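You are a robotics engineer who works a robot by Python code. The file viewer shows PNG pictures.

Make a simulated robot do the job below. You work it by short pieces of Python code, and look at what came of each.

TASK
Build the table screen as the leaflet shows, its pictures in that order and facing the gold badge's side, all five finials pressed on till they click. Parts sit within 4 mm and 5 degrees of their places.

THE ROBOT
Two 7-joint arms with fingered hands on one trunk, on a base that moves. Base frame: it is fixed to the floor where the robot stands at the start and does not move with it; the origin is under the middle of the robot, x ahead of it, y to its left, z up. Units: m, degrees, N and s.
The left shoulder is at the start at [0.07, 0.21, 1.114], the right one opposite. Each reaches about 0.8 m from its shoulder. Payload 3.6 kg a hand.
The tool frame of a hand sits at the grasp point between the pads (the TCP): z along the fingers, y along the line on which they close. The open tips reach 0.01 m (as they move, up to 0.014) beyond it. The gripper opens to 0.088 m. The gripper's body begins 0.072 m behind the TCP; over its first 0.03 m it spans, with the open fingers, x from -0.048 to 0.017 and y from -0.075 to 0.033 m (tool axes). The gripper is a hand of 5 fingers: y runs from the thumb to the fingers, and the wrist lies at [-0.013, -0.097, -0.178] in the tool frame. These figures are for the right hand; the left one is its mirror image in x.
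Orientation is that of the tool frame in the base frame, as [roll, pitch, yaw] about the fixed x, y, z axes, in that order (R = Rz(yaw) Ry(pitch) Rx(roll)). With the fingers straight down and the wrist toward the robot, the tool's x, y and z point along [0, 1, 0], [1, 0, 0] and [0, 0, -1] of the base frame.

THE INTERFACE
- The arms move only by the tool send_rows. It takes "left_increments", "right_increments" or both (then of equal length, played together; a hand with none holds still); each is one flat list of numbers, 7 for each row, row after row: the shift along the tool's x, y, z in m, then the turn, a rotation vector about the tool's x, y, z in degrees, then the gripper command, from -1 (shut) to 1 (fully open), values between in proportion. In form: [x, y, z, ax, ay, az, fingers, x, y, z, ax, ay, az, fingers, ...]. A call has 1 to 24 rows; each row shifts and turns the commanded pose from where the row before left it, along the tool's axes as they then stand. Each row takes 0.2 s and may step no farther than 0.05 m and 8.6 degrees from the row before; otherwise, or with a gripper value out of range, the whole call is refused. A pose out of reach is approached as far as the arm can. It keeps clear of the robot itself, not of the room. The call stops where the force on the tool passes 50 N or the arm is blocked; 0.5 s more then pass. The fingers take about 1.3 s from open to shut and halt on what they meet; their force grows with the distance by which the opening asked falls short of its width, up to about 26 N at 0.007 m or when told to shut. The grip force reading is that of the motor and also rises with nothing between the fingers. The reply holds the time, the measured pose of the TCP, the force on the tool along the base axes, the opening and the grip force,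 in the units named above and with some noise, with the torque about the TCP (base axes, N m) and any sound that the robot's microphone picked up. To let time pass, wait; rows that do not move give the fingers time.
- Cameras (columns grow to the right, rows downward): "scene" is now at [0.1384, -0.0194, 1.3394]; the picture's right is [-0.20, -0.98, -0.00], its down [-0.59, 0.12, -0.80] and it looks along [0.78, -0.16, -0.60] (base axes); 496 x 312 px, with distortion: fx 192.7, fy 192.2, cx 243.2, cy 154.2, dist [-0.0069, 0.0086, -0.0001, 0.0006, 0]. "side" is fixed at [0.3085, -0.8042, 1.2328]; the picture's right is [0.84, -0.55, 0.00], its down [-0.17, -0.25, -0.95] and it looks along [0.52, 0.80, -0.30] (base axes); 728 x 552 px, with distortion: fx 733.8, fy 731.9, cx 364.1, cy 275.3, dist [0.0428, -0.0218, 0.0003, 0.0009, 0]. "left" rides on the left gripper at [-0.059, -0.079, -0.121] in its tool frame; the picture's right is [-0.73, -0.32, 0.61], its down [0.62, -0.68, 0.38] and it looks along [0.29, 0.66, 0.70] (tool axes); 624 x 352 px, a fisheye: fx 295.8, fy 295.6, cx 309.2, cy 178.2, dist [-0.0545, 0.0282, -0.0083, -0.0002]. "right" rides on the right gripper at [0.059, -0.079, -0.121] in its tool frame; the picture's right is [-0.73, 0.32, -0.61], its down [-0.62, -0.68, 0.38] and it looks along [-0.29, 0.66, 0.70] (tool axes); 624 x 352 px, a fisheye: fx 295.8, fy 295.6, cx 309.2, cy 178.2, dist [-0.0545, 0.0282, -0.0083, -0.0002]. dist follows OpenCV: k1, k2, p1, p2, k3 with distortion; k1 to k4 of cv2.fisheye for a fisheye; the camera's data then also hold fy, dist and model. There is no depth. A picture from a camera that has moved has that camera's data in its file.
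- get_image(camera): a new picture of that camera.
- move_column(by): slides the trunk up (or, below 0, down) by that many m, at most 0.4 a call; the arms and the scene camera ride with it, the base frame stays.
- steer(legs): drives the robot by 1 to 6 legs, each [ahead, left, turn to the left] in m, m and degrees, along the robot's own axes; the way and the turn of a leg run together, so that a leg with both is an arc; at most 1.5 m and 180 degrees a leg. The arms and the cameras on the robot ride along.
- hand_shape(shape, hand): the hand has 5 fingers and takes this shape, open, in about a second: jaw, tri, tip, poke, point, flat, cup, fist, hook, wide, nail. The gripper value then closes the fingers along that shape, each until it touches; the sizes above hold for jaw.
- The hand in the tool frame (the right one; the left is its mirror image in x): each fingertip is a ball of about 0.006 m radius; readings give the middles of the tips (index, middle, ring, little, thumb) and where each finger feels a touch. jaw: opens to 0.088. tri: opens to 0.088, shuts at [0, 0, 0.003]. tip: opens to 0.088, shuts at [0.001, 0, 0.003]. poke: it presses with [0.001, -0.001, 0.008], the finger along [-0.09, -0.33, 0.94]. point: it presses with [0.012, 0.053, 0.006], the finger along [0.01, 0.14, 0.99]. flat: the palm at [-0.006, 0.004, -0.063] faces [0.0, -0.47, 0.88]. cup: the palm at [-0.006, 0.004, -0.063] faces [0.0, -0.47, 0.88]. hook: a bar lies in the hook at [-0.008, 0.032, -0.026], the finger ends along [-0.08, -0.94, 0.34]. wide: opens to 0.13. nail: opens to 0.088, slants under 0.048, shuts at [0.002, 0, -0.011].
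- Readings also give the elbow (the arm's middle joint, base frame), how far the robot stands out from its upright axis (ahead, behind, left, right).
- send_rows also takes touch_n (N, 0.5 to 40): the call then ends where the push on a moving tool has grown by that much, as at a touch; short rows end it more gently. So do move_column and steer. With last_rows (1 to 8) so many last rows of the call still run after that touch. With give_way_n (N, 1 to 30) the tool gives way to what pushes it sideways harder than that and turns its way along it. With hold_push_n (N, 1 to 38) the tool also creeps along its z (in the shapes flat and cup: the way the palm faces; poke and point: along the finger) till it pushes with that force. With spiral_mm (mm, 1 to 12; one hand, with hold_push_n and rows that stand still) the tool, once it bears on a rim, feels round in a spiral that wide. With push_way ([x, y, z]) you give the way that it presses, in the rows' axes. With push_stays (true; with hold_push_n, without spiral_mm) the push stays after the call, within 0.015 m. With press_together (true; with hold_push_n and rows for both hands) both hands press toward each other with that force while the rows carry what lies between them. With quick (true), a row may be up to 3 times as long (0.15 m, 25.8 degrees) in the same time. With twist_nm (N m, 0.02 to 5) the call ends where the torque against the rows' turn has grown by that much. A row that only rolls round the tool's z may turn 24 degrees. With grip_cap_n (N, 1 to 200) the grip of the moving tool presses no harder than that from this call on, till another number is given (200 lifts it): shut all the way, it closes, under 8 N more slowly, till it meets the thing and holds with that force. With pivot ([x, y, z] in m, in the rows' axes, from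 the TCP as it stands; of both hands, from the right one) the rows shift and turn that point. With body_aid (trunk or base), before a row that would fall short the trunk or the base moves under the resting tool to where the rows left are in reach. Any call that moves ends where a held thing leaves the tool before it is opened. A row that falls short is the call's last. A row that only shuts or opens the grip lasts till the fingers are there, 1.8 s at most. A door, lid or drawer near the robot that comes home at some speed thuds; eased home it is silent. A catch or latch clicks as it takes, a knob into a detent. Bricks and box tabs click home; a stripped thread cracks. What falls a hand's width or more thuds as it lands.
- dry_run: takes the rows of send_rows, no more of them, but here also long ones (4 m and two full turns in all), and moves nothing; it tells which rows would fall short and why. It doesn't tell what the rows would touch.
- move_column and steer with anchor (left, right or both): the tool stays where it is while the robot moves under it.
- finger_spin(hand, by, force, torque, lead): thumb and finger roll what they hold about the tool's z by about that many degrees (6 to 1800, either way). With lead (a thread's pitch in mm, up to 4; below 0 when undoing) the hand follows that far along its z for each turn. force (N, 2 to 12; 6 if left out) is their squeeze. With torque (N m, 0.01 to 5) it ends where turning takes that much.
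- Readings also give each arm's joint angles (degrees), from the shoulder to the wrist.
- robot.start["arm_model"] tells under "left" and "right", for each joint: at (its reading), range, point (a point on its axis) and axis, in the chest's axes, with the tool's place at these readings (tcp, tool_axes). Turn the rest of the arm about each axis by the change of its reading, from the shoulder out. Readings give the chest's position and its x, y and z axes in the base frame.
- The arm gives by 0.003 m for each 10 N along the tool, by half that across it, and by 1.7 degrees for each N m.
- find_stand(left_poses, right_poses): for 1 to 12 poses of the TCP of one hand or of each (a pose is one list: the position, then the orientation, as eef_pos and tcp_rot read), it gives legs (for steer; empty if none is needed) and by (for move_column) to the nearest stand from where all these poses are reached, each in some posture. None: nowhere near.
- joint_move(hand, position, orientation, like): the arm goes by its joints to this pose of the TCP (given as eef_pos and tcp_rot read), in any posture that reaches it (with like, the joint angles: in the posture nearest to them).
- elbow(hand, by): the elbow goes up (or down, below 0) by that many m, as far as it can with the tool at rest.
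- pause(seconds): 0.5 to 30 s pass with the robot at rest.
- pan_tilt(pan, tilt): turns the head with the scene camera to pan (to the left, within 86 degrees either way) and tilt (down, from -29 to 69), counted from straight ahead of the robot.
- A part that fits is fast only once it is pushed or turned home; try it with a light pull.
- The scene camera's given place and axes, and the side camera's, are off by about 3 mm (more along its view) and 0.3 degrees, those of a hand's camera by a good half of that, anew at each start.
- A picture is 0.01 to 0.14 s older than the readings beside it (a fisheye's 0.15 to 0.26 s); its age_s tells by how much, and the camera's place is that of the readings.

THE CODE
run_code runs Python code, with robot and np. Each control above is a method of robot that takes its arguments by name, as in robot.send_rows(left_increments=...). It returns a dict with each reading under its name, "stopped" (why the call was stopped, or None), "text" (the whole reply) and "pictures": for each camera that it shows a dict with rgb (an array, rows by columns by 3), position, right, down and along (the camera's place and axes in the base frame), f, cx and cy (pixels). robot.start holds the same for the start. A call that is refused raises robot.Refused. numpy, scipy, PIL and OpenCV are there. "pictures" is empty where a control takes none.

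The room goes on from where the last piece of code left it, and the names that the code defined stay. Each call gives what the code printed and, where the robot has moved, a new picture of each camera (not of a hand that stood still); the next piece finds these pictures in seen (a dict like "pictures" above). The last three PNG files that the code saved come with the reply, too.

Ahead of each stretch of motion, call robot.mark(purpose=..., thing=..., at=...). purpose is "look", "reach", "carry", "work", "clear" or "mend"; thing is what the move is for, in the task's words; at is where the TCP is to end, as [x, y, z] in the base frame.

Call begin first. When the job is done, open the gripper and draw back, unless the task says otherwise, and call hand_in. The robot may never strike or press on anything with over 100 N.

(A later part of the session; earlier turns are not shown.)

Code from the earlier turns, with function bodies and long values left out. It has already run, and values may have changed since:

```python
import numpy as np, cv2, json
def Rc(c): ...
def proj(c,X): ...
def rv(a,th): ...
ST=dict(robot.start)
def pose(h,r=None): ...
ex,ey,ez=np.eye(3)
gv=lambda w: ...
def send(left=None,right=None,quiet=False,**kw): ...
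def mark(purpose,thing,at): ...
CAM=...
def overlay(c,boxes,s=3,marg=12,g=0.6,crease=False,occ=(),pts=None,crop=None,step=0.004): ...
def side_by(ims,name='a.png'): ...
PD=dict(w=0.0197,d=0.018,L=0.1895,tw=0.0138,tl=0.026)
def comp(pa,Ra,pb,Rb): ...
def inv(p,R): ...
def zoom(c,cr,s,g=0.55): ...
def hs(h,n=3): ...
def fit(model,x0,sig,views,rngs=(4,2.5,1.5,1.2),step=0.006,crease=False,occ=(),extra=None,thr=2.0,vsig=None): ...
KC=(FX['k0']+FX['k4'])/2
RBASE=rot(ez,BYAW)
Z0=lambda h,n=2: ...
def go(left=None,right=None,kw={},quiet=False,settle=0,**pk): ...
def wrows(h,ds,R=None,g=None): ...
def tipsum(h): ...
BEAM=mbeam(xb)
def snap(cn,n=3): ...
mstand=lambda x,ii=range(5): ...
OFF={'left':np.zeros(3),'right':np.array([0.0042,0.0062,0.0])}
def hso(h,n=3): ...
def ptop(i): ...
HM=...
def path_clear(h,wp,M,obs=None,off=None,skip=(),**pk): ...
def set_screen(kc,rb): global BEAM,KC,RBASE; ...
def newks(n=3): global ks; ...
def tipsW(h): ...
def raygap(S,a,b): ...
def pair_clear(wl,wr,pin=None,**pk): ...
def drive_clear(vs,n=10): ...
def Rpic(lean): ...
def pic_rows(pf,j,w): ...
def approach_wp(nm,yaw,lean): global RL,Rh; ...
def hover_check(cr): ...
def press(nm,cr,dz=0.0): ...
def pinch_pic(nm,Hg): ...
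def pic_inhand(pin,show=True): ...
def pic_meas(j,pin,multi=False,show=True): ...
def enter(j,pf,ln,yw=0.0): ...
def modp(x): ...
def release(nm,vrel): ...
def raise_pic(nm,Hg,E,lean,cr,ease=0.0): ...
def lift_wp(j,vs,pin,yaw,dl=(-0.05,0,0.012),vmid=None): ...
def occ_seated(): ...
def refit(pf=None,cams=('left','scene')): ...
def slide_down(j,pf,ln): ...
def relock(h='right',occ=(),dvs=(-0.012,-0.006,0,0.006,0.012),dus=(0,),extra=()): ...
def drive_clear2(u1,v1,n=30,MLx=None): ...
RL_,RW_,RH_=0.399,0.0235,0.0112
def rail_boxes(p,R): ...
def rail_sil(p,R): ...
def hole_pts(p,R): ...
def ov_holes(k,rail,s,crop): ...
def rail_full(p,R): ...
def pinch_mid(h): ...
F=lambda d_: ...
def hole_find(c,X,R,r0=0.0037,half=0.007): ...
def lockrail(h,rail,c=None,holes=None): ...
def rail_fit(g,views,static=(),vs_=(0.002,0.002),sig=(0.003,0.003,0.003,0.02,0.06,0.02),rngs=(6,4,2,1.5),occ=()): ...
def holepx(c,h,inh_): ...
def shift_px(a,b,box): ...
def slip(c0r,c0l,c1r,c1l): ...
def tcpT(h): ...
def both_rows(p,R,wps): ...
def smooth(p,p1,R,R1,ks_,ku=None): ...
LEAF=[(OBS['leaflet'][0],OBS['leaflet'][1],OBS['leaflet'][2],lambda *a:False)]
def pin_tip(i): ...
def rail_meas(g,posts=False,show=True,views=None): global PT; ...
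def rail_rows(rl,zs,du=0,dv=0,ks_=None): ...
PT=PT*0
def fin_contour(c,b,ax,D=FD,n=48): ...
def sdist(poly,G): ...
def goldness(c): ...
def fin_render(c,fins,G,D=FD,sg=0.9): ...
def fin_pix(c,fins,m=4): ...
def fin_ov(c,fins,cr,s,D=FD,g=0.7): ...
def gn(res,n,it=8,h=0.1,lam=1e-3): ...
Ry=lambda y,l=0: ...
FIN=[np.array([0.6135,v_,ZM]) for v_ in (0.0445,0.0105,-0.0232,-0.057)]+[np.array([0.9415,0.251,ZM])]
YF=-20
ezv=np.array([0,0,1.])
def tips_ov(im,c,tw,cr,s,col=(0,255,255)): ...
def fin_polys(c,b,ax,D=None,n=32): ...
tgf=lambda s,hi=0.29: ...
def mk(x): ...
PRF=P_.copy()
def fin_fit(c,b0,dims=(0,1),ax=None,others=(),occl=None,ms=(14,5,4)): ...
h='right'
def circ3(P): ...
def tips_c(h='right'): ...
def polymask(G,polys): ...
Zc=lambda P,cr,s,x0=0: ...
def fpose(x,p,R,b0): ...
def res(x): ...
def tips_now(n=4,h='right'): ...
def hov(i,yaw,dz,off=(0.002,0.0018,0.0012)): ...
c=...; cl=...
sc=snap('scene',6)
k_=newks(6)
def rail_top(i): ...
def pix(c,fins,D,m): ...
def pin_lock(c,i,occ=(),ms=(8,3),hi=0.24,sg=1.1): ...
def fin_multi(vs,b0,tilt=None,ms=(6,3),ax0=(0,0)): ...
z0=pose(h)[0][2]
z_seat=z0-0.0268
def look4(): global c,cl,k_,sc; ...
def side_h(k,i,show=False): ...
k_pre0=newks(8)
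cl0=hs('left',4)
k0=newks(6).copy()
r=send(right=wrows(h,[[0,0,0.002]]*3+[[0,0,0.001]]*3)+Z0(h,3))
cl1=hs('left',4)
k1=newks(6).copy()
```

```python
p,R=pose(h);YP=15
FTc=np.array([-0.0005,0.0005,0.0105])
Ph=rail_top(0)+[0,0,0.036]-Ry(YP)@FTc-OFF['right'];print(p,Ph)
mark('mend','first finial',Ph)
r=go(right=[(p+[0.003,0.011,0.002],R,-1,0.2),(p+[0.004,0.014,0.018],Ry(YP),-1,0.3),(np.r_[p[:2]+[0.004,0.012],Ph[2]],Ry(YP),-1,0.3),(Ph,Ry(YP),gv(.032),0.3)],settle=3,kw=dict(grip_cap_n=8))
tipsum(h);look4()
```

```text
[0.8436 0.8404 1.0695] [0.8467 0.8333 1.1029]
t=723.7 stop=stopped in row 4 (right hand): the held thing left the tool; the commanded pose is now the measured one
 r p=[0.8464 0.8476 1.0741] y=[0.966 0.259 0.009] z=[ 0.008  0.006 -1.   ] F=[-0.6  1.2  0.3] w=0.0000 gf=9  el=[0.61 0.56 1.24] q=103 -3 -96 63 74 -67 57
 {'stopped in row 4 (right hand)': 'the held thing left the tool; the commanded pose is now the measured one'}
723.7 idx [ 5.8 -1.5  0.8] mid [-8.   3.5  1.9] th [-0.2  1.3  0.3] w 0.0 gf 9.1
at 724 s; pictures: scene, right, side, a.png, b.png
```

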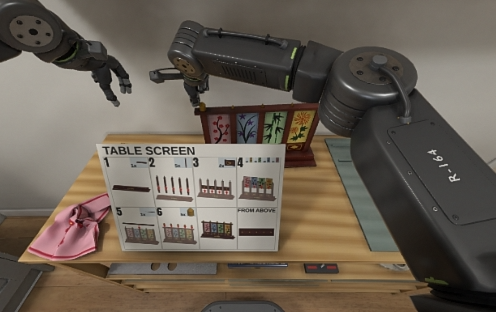

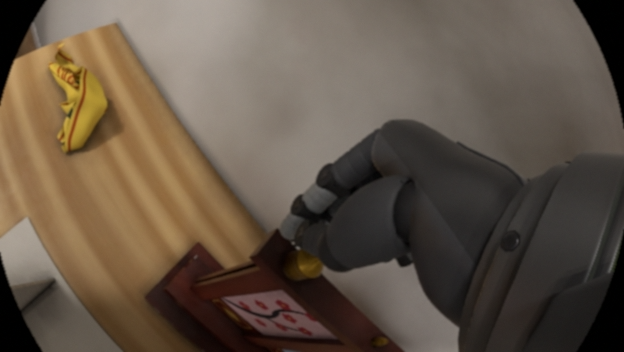

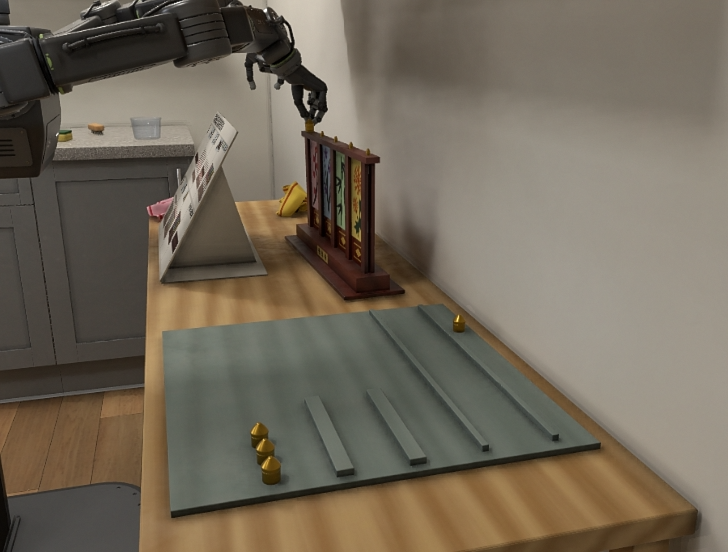

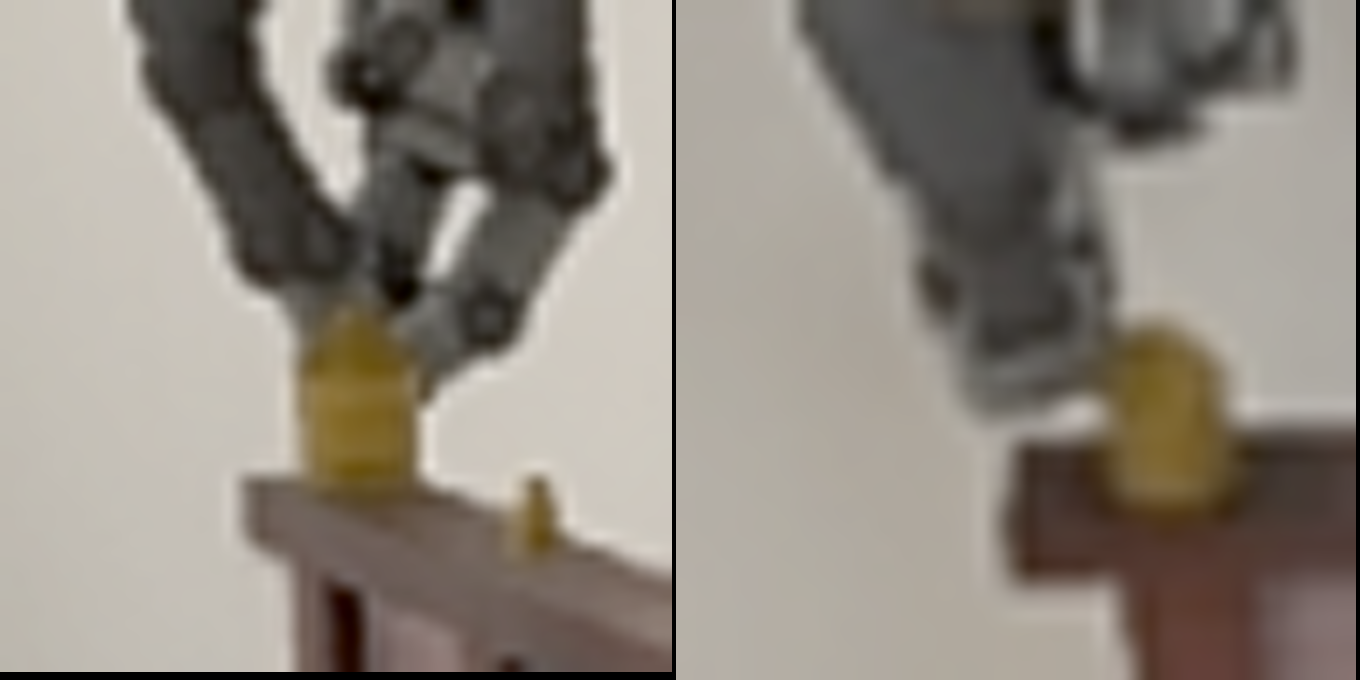

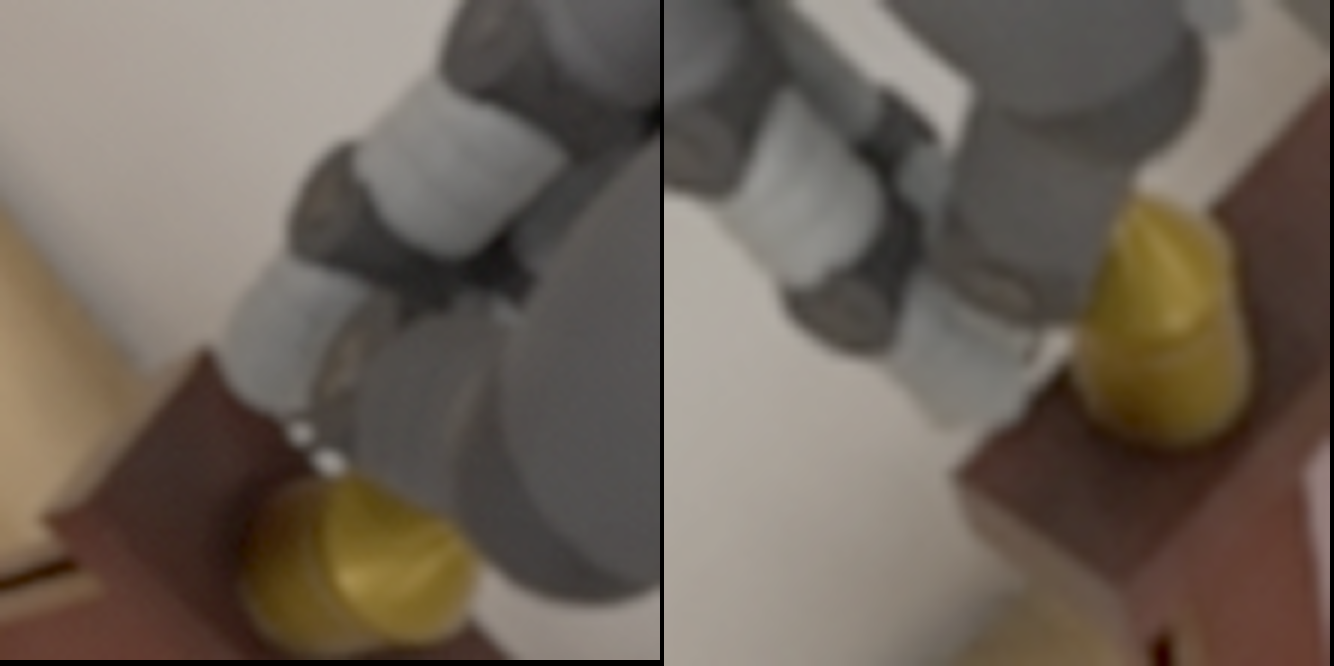

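```python
KCa,RBa,PTa=KC.copy(),RBASE.copy(),PT.copy()
def rail_now():
    P=np.array([ptop(i) for i in range(5)]);d=P[0]-P[4];d/=np.linalg.norm(d);x=np.cross(d,ezv);x/=np.linalg.norm(x);R=np.c_[x,d,np.cross(x,d)]
    return P.mean(0)+R[:,2]*RH_/2,R
def rack(x): # x: du0,du4,dv of the post tops (m)
    P=PTa.copy()
    for i in range(5):P[i,1]=(x[0]+(x[1]-x[0])*i/4)/PD['L'];P[i,0]=-x[2]/PD['L']
    return P
def frame_fit(base=True,cams=('right','left','scene'),x0=(0,0,0),show=True,occ=()):
    global PT
    vw=[newks(4)]+[hso(n,3) if n!='scene' else snap('scene',4) for n in cams];kc,rb=KC.copy(),RBASE.copy()
    def mod(x):
        global PT
        set_screen(kc+[x[3],x[4],0],rv(ez,x[5])@rb);PT=rack(x[:3]);return mstand(PT.ravel())+BEAM+rail_sil(*rail_now())
    e=1 if base else 0.01
    x=fit(mod,np.r_[x0,0,0,0],[0.006,0.006,0.006,0.002*e,0.002*e,0.006*e],vw,rngs=(8,6,4,2,1.5),step=0.004,vsig=[(0.00005,0.00003)]+[(0.003,0.003) if n!='scene' else (0.005,0.005) for n in cams],occ=list(occ)+occ_seated()+LEAF)
    b=mod(x);print(fit.info,'lean u0,u4,v',(x[:3]*1000).round(1),'base',(x[3:5]*1000).round(1),'%.2f'%np.degrees(x[5]),'sd',(fit.sd*1000).round(1));fv=list(fit.views);frame_fit.views=dict(zip(('side',)+tuple(cams),fv));frame_fit.x=x
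    for c_,k in zip(vw[1:],fv[1:]):
        n=c_['name']
        if n!='scene':OFF[n]=comp(k['position'],Rc(k),*inv(*CAM[n]))[0]-comp(c_['raw'],Rc(c_),*inv(*CAM[n]))[0];print(' OFF',n,(OFF[n]*1000).round(1))
    if show:
        side_by([overlay(fv[0],b,s=4,step=0.008),overlay(fv[1],b,s=3,step=0.008)],'a.png')
    return b
b=frame_fit(x0=(-0.002,0,-0.003))
```

```text
[(1152, 0.18), (375, 0.18), (589, 0.23), (684, 0.25)] lean u0,u4,v [-2.1  0.   0.7] base [-0.  -0.3] 0.02 sd [0.2 0.2 0.3 0.1 0.4 0.6]
 OFF right [2.6 5.4 6.8]
 OFF left [1.9 0.8 1.2]
at 724 s; pictures: a.png
```

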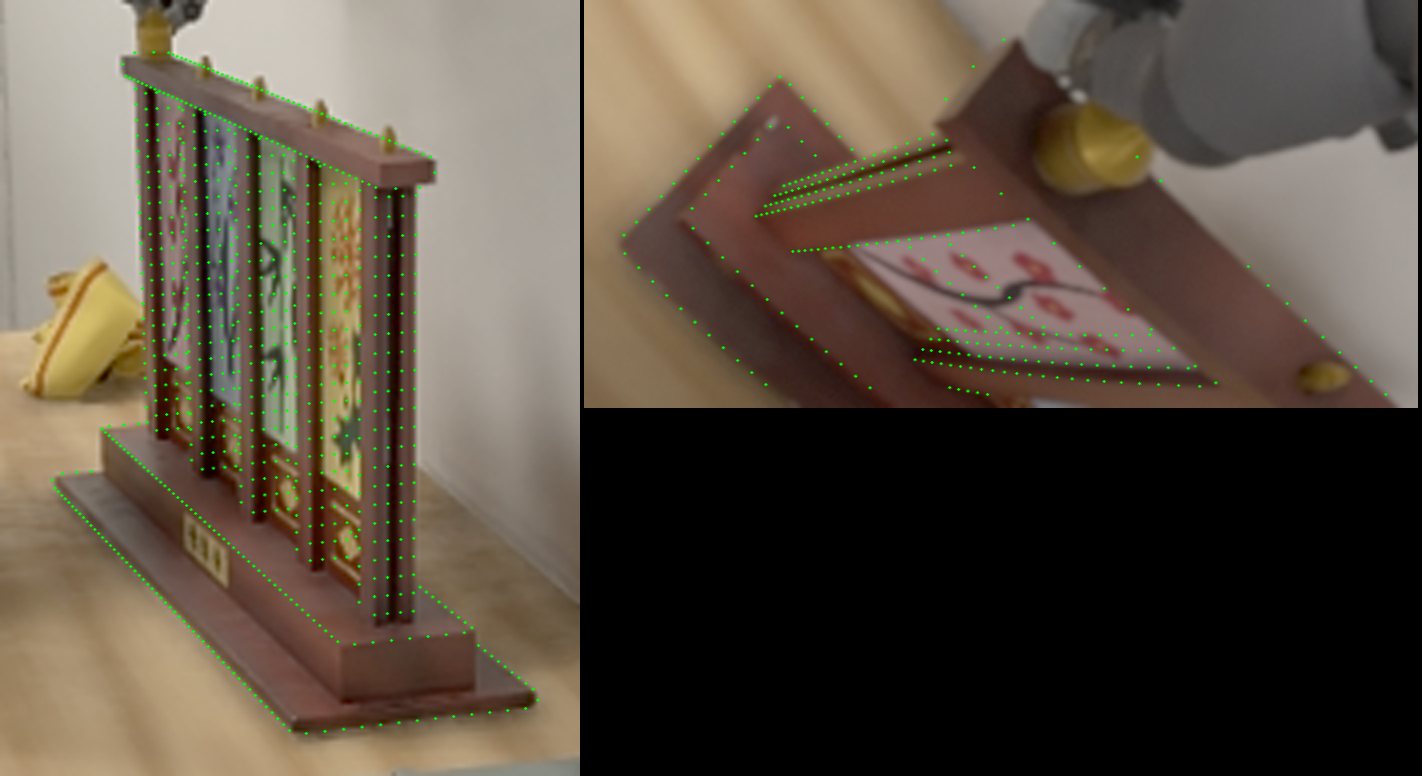

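```python
OFF['right']=np.array([0.0027,0.0047,0.0006]);p,R=pose(h)
Ph=rail_top(0)+[0,0,0.036]-Ry(YP)@FTc-OFF['right'];print(p,Ph)
mark('mend','first finial',Ph)
r=go(right=[(p+[0.001,0.004,0.018],Ry(YP),-1,0.3),(np.r_[p[:2]+[0.001,0.002],Ph[2]],Ry(YP),gv(.015),0.3),(Ph,Ry(YP),gv(.032),0.3)],settle=4,kw=dict(grip_cap_n=8))
tipsum(h);b=frame_fit(base=False,x0=frame_fit.x[:3]);fv=frame_fit.views
def fin_on(i,fv,cams=('side','left','right'),occ={},z0=0.0,show=True):
    V=[(fv[n],occ.get(n,[]),{'side':.27,'scene':.22}.get(n,.29),0.8 if n in('side','scene') else 1.25,1) for n in cams]
    fb=fin_multi(V,rail_top(i)+[0,0,z0],ms=(5,3));print('finial - rail top',((fb[0]-rail_top(i))*1000).round(1))
    def cz(cc,w,s):
        q=np.clip(proj(cc,fb[0]+[0,0,.012]),[w,w],np.array(cc['rgb'].shape[1::-1])-w).astype(int);return fin_ov(cc,[fb],(q[0]-w,q[1]-w,q[0]+w,q[1]+w),s)
    if show:side_by([cz(fv[n],*{'side':(16,16),'scene':(13,20),'left':(28,9),'right':(42,6)}[n]) for n in cams],'b.png')
    return fb
fb=fin_on(0,fv)
```

```text
[0.8464 0.8476 1.0741] [0.8445 0.8328 1.1026]
t=725.7 stop=None
 r p=[0.8454 0.8336 1.1011] y=[ 0.966  0.257 -0.003] z=[-0.004  0.002 -1.   ] F=[-0.1 -0.7  0.4] w=0.0323 gf=0  el=[0.61 0.54 1.26] q=105 -1 -93 65 76 -70 55
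 {'right_mean force': [-0.19, -0.01, -0.23]}
725.7 idx [ 6.5 22.7  3.2] mid [-7.7 21.8  2.5] th [  0.1 -22.2   2.1] w 32.3 gf 0.0
[(1150, 0.22), (423, 0.17), (602, 0.19), (677, 0.22)] lean u0,u4,v [-0.6 -0.8 -0.6] base [-0.  0.] -0.00 sd [0.2 0.2 0.3 0.  0.  0.1]
 OFF right [0.9 3.2 0.1]
 OFF left [2.4 1.5 1. ]
x [ 0.12 -0.92 -0.92] cost 292
finial - rail top [ 0.1 -0.9 -0.9]
at 726 s; pictures: scene, right, side, a.png, b.png
```

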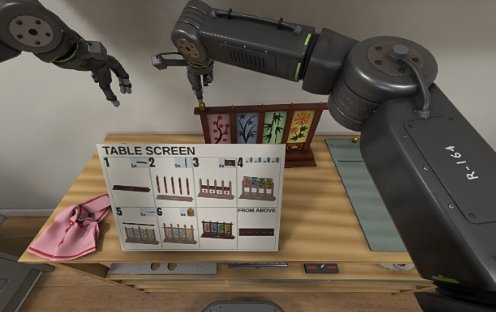

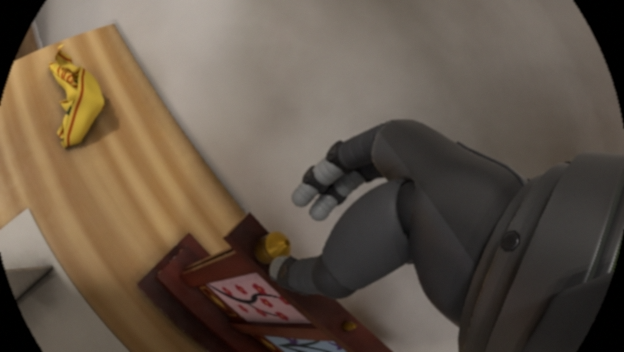

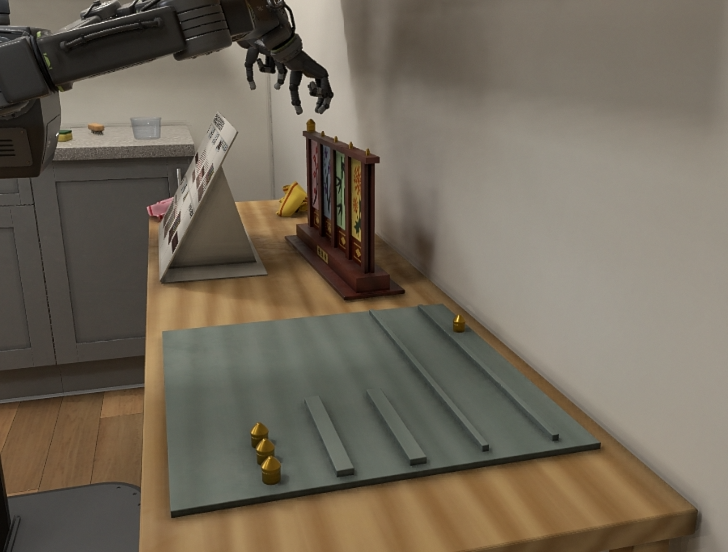

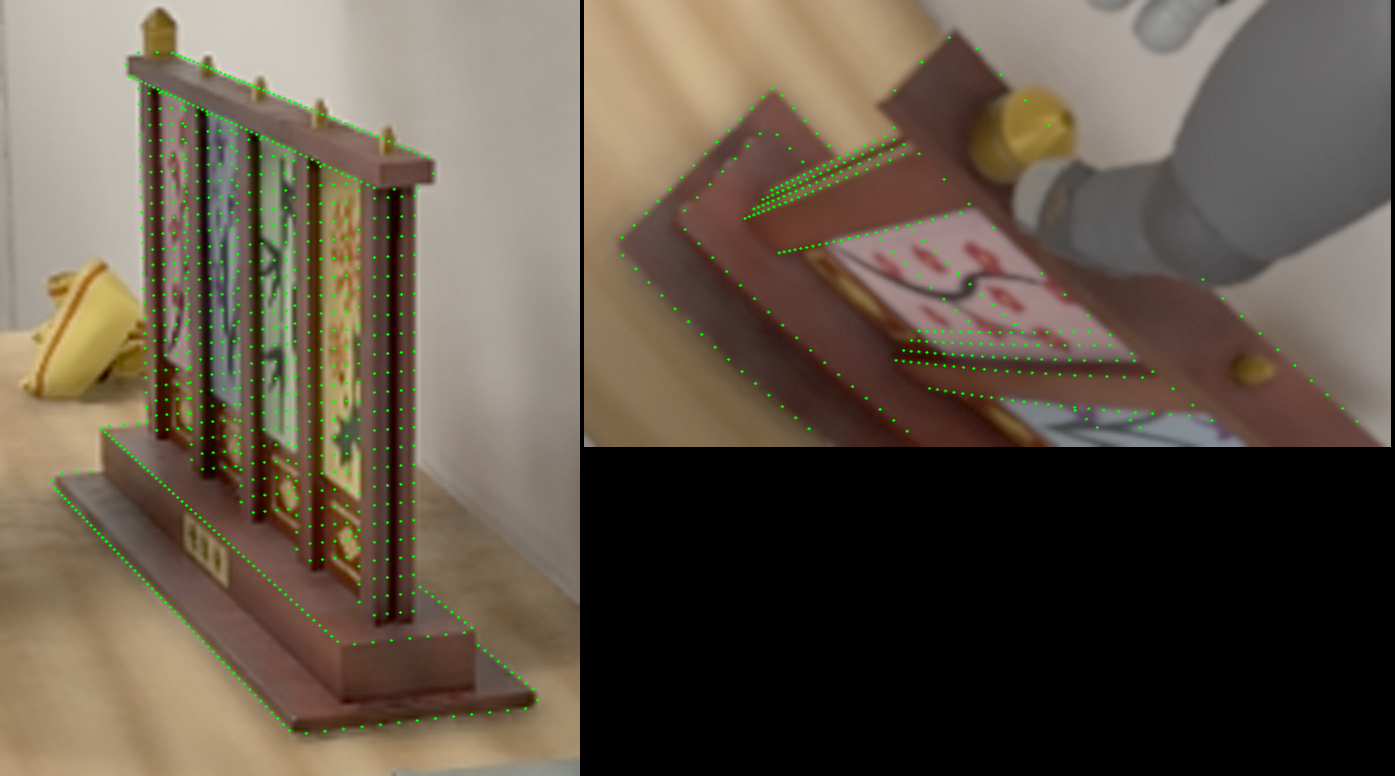

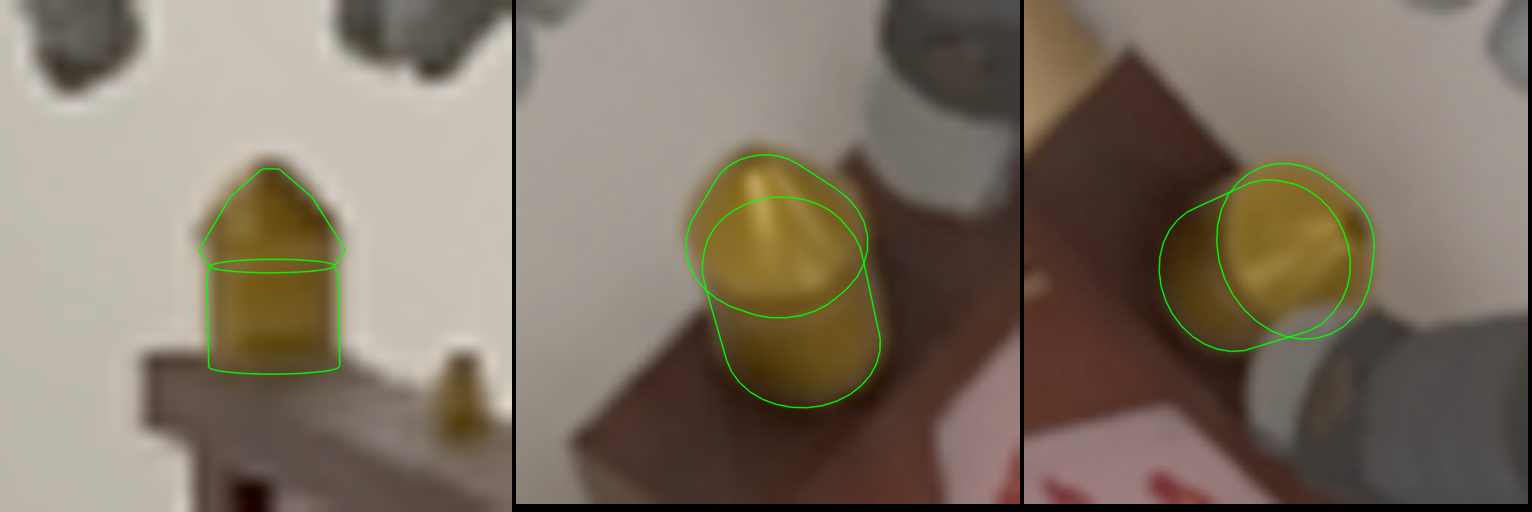

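```python
p,R=pose(h);FTc=np.array([0.0002,0.0002,0.0112])
Pg=rail_top(0)+[0.0001,-0.0007,0.0005]-Ry(YP)@FTc-OFF['right'];print(Pg)
mark('mend','first finial',Pg)
r=go(right=[(np.r_[Pg[:2],p[2]-0.012],Ry(YP),gv(.030),0.3),(Pg,Ry(YP),gv(.027),0.25)],kw=dict(touch_n=3),settle=1)
if not r['stopped']:
    r=send(right=[[0,0,0,0,0,0,-1]],grip_cap_n=9);tipsum(h);print(tips_c()*1000)
    r=send(right=wrows(h,[[0,0,-0.0012]]*6)+Z0(h,1),touch_n=12);tipsum(h);print(tips_c()*1000,r.get('heard'))
    snapd=r.get('heard')
    look4();print(side_h(newks(8),0))
```

```text
[0.8485 0.8318 1.0683]
t=727.9 stop=None
 r p=[0.8476 0.8313 1.0697] y=[ 0.965  0.26  -0.005] z=[-0.004 -0.006 -1.   ] F=[-0.5 -0.6 -0.5] w=0.0281 gf=0  el=[0.61 0.54 1.25] q=103 -1 -96 66 74 -68 57
t=729.2 stop=None
 r p=[0.8474 0.8316 1.0698] y=[ 0.965  0.26  -0.005] z=[-0.004 -0.006 -1.   ] F=[-0.   0.1 -0.1] w=0.0107 gf=5 xx--x el=[0.61 0.54 1.25] q=103 -1 -96 66 74 -68 57
 {'right_mean force': [0.11, 0.19, 0.41]}
729.2 idx [ 6.6 11.   2.8] mid [-7.1 10.7  3.4] th [  0.5 -13.    3. ] w 10.7 gf 5.4
[-0.0103 -0.0951  3.0667 12.915 ]
t=730.9 stop=None
 r p=[0.8471 0.8322 1.0677] y=[ 0.966  0.259 -0.003] z=[-0.002 -0.008 -1.   ] F=[0.9 0.3 8.3] w=0.0098 gf=9 xx--x el=[0.61 0.54 1.24] q=102 -1 -96 66 74 -67 57
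 {'heard': 'snap'}
730.9 idx [8.1 9.1 3.3] mid [-6.6 10.   3.1] th [  1.1 -12.1   2.9] w 9.8 gf 8.6
[ 0.1632 -0.035   3.1    12.1013] snap
[ 1.48 -1.74]
at 731 s; pictures: scene, right, side, a.png, b.png
```

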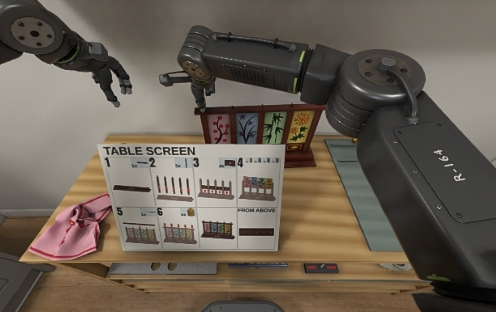

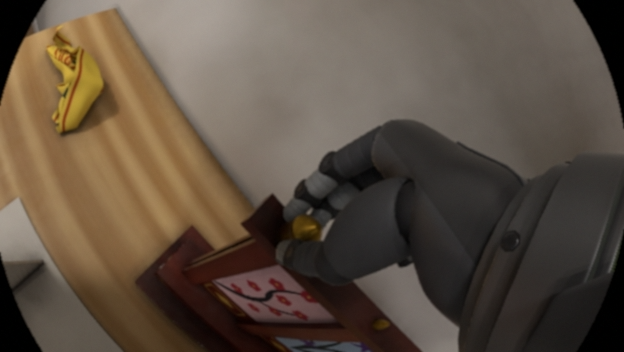

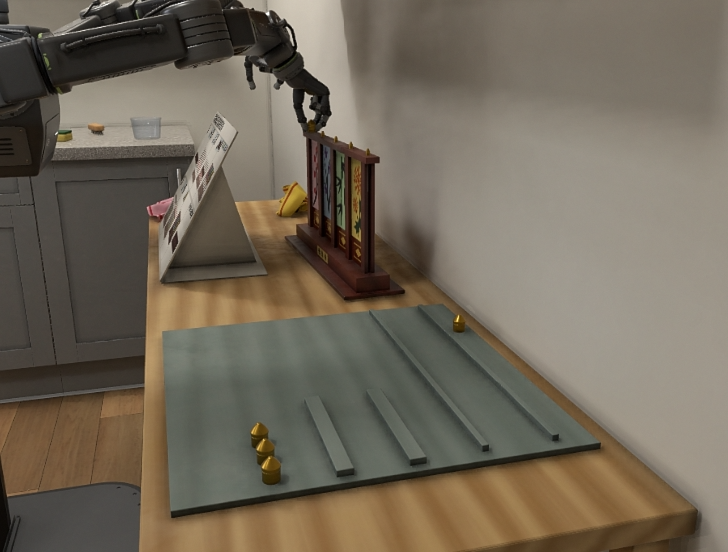

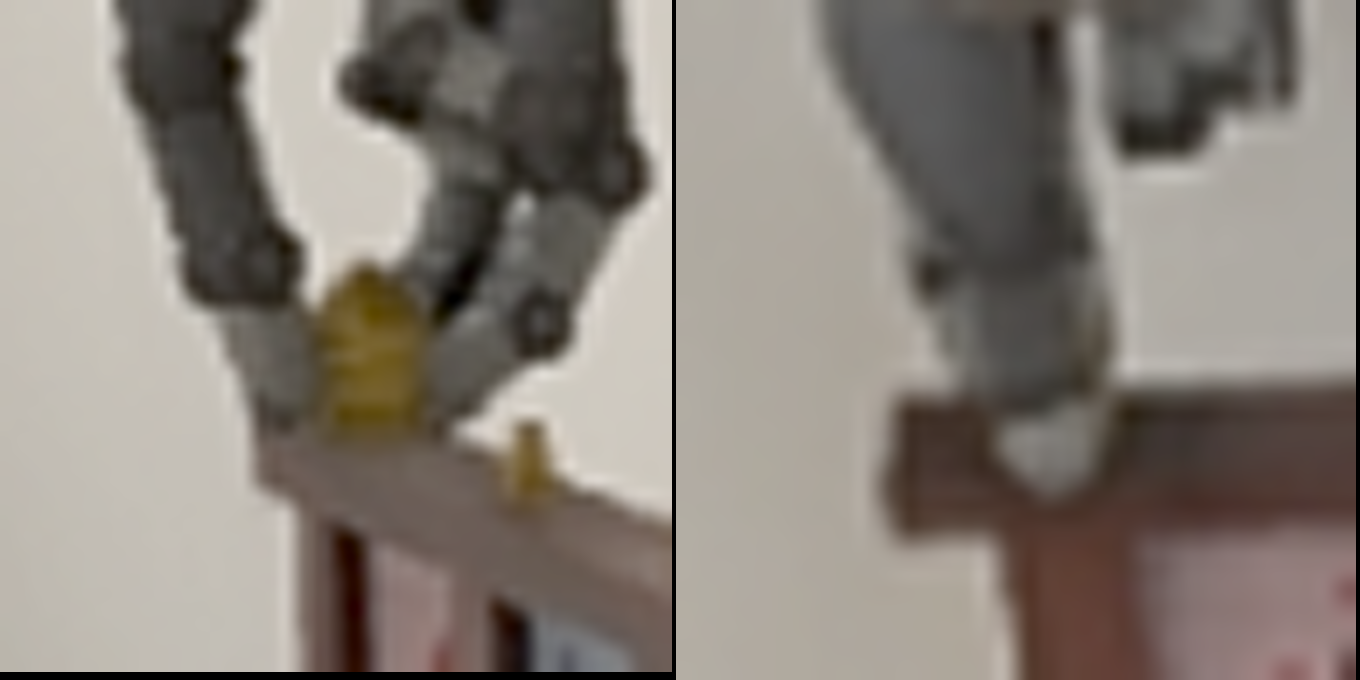

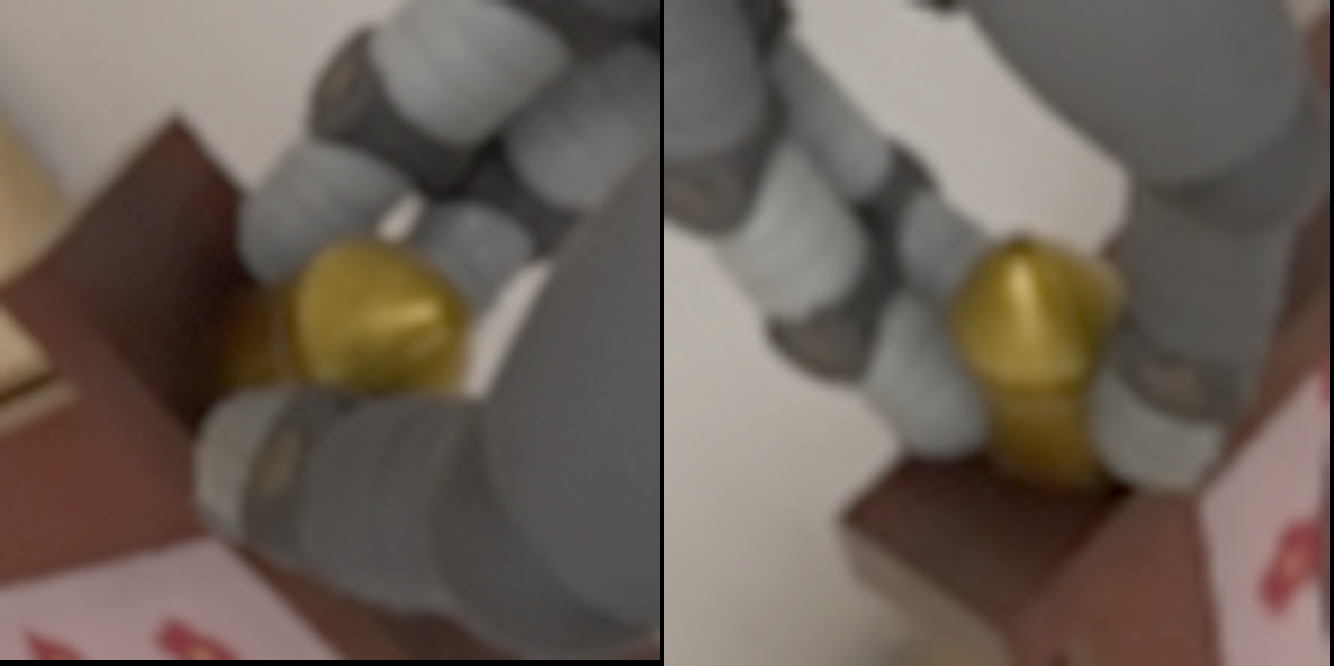

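```python
mark('work','first finial',pose(h)[0]+[0,0,0.003])
cl0=hs('left',4);zs=pose(h)[0][2]
r=send(right=wrows(h,[[0,0,0.0025]]*2+[[0,0,0.001]]*3)+Z0(h,3));tipsum(h);print('rise %.1f'%((pose(h)[0][2]-zs)*1000),tips_c()*1000,r.get('heard'))
cl1=hs('left',4);print(side_h(newks(8),0))
side_by([zoom(cl0,(460,30,570,170),6,0.6),zoom(cl1,(460,30,570,170),6,0.6)],'a.png')
```

```text
t=732.5 stop=None
 r p=[0.8464 0.8307 1.07  ] y=[ 0.965  0.26  -0.007] z=[-0.005 -0.009 -1.   ] F=[0.5 1.2 0.2] w=0.0098 gf=6 xx--x el=[0.61 0.54 1.25] q=103 -1 -96 66 74 -68 57
 {'right_mean force': [0.03, 0.39, -0.18]}
732.5 idx [7.5 9.7 3.2] mid [-7.9 10.6  2.7] th [  0.9 -12.5   3.2] w 9.8 gf 6.4
rise 2.3 [-0.7883  0.083   3.0333 12.6958] None
[ 2.01 -0.12]
at 733 s; pictures: scene, right, side, a.png
```

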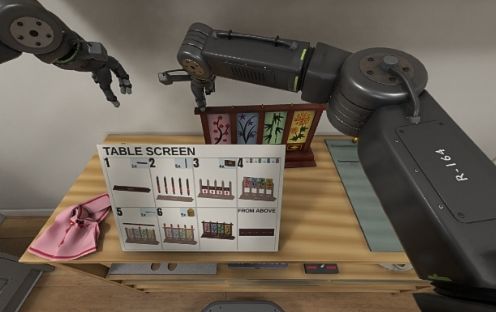

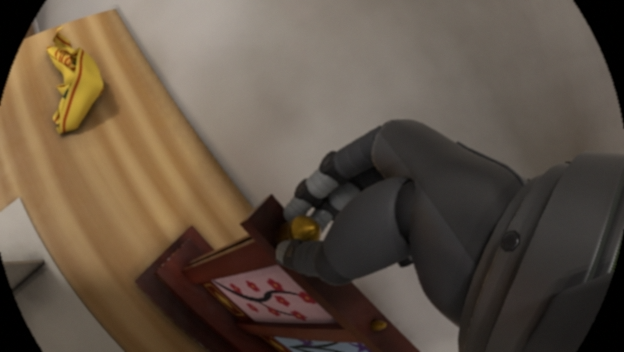

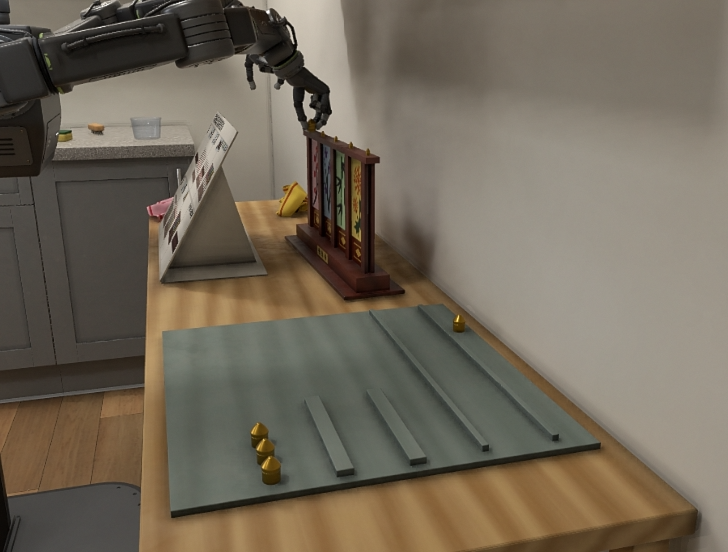

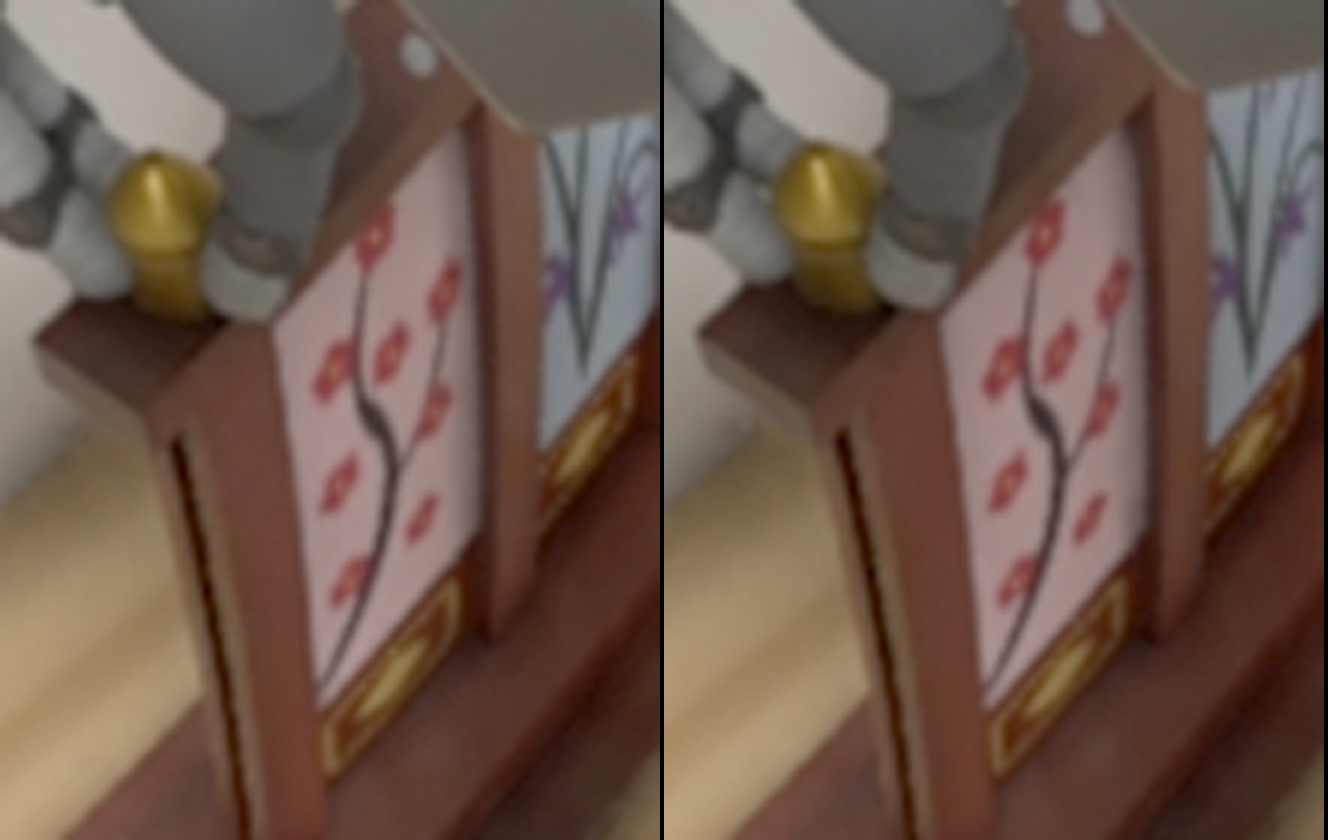

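```python
def leave(next_wp,down=0.0025):
    p,R=pose(h);mark('clear','finial',p+[0,0,0.04])
    r=send(right=wrows(h,[[0,0,-down]])+[[0,0,0,0,0,0,gv(.03)]],quiet=True);print('open',r.get('heard'),ST['right_gripper_width'])
    return r
OM=np.array([-0.0028,-0.0002,0.0005])
Pg=FIN[1]-OM+[0,0,0.0135]
p,R=pose(h)
wp=[(p+[0,0,0.022],R,gv(.03),0.4),(np.array([p[0]-0.004,p[1]-0.02,1.122]),R,gv(.03),0.8),(np.array([.83,.68,1.125]),Ry(10),gv(.03)),(np.array([.76,.42,1.12]),Ry(-3),gv(.032)),(np.array([.645,.12,1.0]),Ry(-16),gv(.032)),(Pg+[0,0.003,0.06],Ry(YF),gv(.032),0.7),(Pg+[0,0,0.025],Ry(YF),gv(.032),0.45),(Pg,Ry(YF),gv(.032),0.25)]
path_clear('right',wp,HM['tri'])
r=leave(wp)
if ST['right_gripper_width']>0.024:
    mark('reach','second finial',Pg)
    r=go(right=wp,settle=3);tipsum(h);c=hs('right',3);k_=newks(3);tw=tipsW(h)
    b_=fin_fit(c,FIN[1]-OM,ms=(8,4));p,R=pose(h);print('tool frame',R.T@(b_-p)*1000,'pinch',R.T@(pinch_mid(h)-OFF[h]-p)*1000)
    cs=(205,385,305,485);cr=(245,175,365,315);tw=tw-OFF[h]
    side_by([tips_ov(fin_ov(c,[(b_,ezv)],cr,6),c,tw[[0,1,4]],cr,6),tips_ov(fin_ov(k_,[(FIN[1],ezv)],cs,8),k_,tw[[0,1,4]],cs,8)])
```

```text
28 rows 16pin0/m21 19pin0/m20 35pin0/m21 45shelf/m23 43shelf/m27 44shelf/m26 47shelf/m26 54shelf/m24 62shelf/m22 71shelf/m21 81shelf/m20 91shelf/m23 107shelf/m25 130shelf/m29 152shelf/m30 175shelf/m31 198shelf/m34 208mat/m37 192mat/m38 174mat/m40 153mat/m41 132mat/m43 111mat/m46 89mat/m48 68mat/m45 48mat/m37 35mat/m37 23mat/m41 20mat/m41
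open None 0.03
t=742.0 stop=None
 r p=[0.6162 0.012  0.8383] y=[ 0.94 -0.34 -0.  ] z=[ 0.002  0.007 -1.   ] F=[ 0.5 -1.9  2.2] w=0.0321 gf=0 -x--x el=[0.33 0.2  1.16] q=111 91 -148 61 133 -24 -34
 {'right_mean force': [0.29, -0.54, 1.51]}
742.0 idx [ 7.2 21.6  2.9] mid [-8.3 21.8  3.2] th [  0.2 -22.9   3.4] w 32.1 gf 0.1
tool frame [-0.3172 -0.7625  9.498 ] pinch [-0.175 -0.6    3.225]
at 742 s; pictures: scene, right, side, a.png
```

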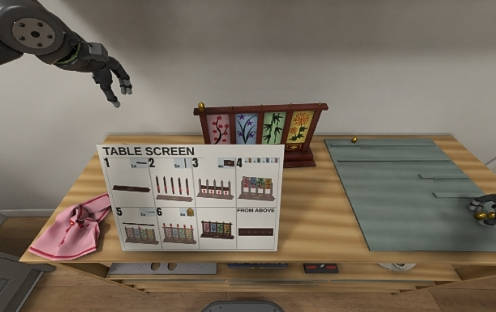

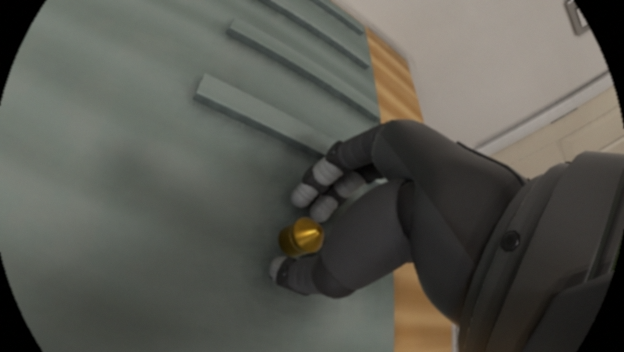

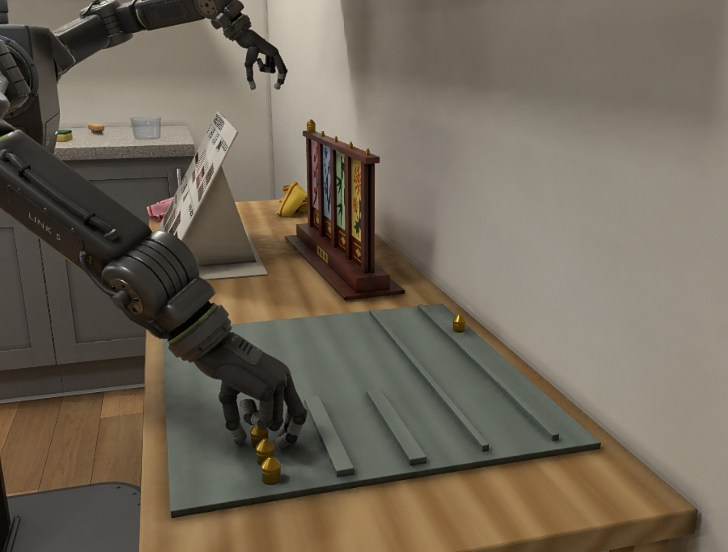

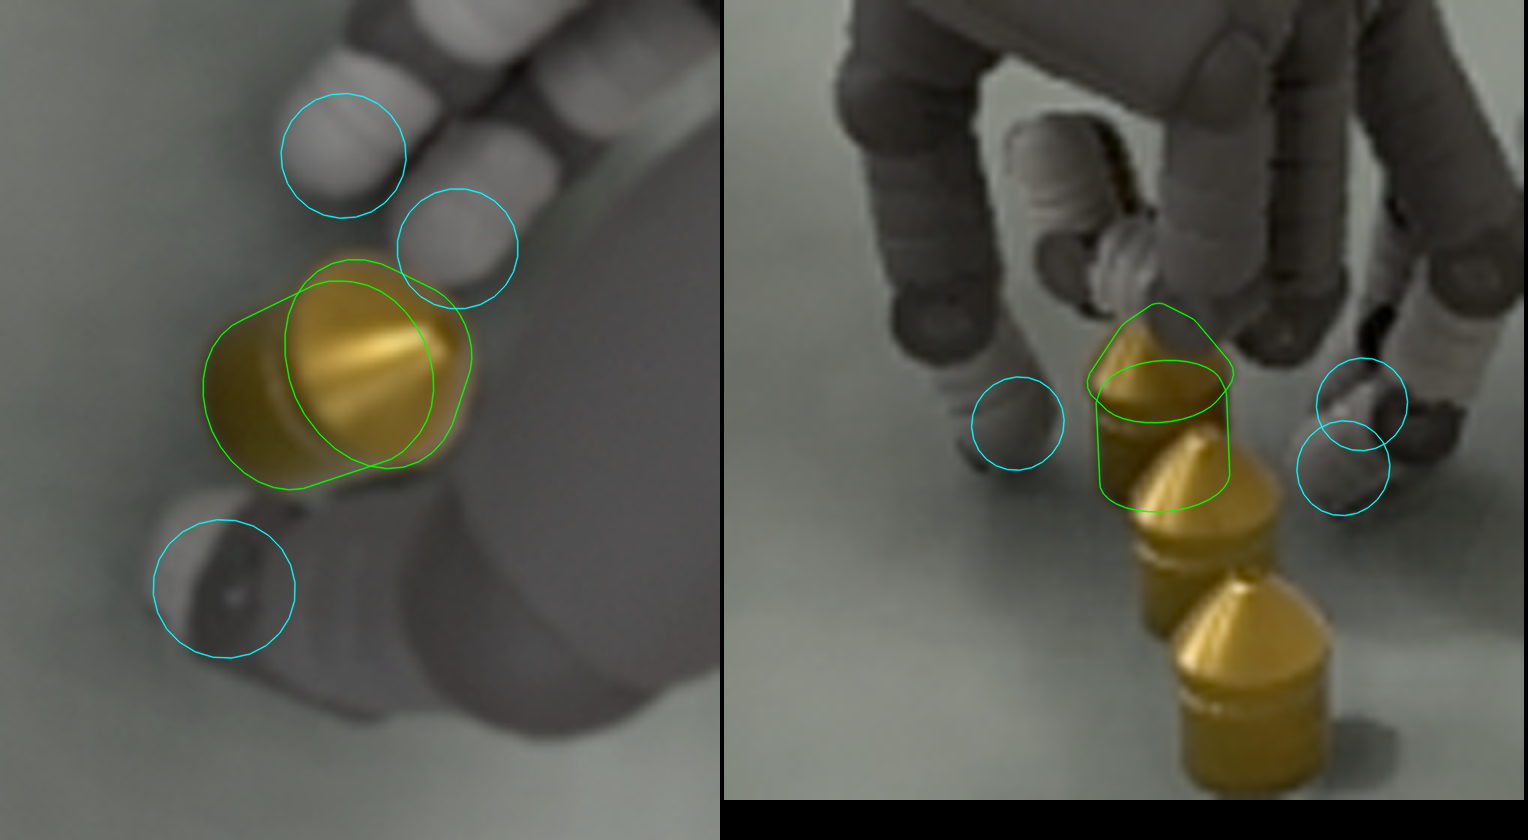

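```python
r=send(right=[[-0.0008,-0.0013,-0.0026,0,0,0,gv(.028)],[0,0,0,0,0,0,-1]],grip_cap_n=8);tipsum(h);print(tips_c()*1000)
zg=pose(h)[0][2]
mark('carry','second finial',pin_tip(1)+[0,0,0.012])
p,R=pose(h)
r=go(right=[(p+[0,0,0.012],R,-1,0.3),(p+[0.002,0.008,0.055],R,-1,0.6)],settle=2);tipsum(h);print(tips_c()*1000)
c=hs('right',4);k_=newks(4);p,R=pose(h)
q=proj(k_,p).astype(int);cs=(q[0]-40,q[1]-35,q[0]+40,q[1]+35)
side_by([zoom(c,cr,6,0.6),zoom(k_,cs,11,0.6)])
```

```text
t=743.0 stop=stopped in row 2 (right hand): the held thing left the tool; the commanded pose is now the measured one
 r p=[0.615  0.0123 0.8384] y=[ 0.94 -0.34 -0.  ] z=[ 0.003  0.008 -1.   ] F=[0.7 0.2 0.4] w=0.0179 gf=0  el=[0.32 0.2  1.16] q=112 92 -147 62 131 -25 -33
 {'stopped in row 2 (right hand)': 'the held thing left the tool; the commanded pose is now the measured one'}
743.0 idx [ 8.2 13.6  2.2] mid [-7.4 15.2  4.1] th [ -0.3 -15.4   1.8] w 17.9 gf 0.1
[-1.0198  0.5567  2.7    15.9729]
t=745.5 stop=None
 r p=[0.6184 0.0194 0.8949] y=[ 0.94 -0.34 -0.  ] z=[ 0.003  0.008 -1.   ] F=[-0.2  0.8 -0.5] w=0.0107 gf=8 xx--x el=[0.29 0.2  1.16] q=109 99 -126 70 103 -36 -15
 {'right_mean force': [-0.22, -0.06, -0.08]}
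745.5 idx [7.4 9.5 2.3] mid [-7.  11.2  2.9] th [  0.7 -12.1   1.9] w 10.7 gf 7.6
[-0.9908  0.2636  2.3667 12.4786]
at 745 s; pictures: scene, right, side, a.png
```

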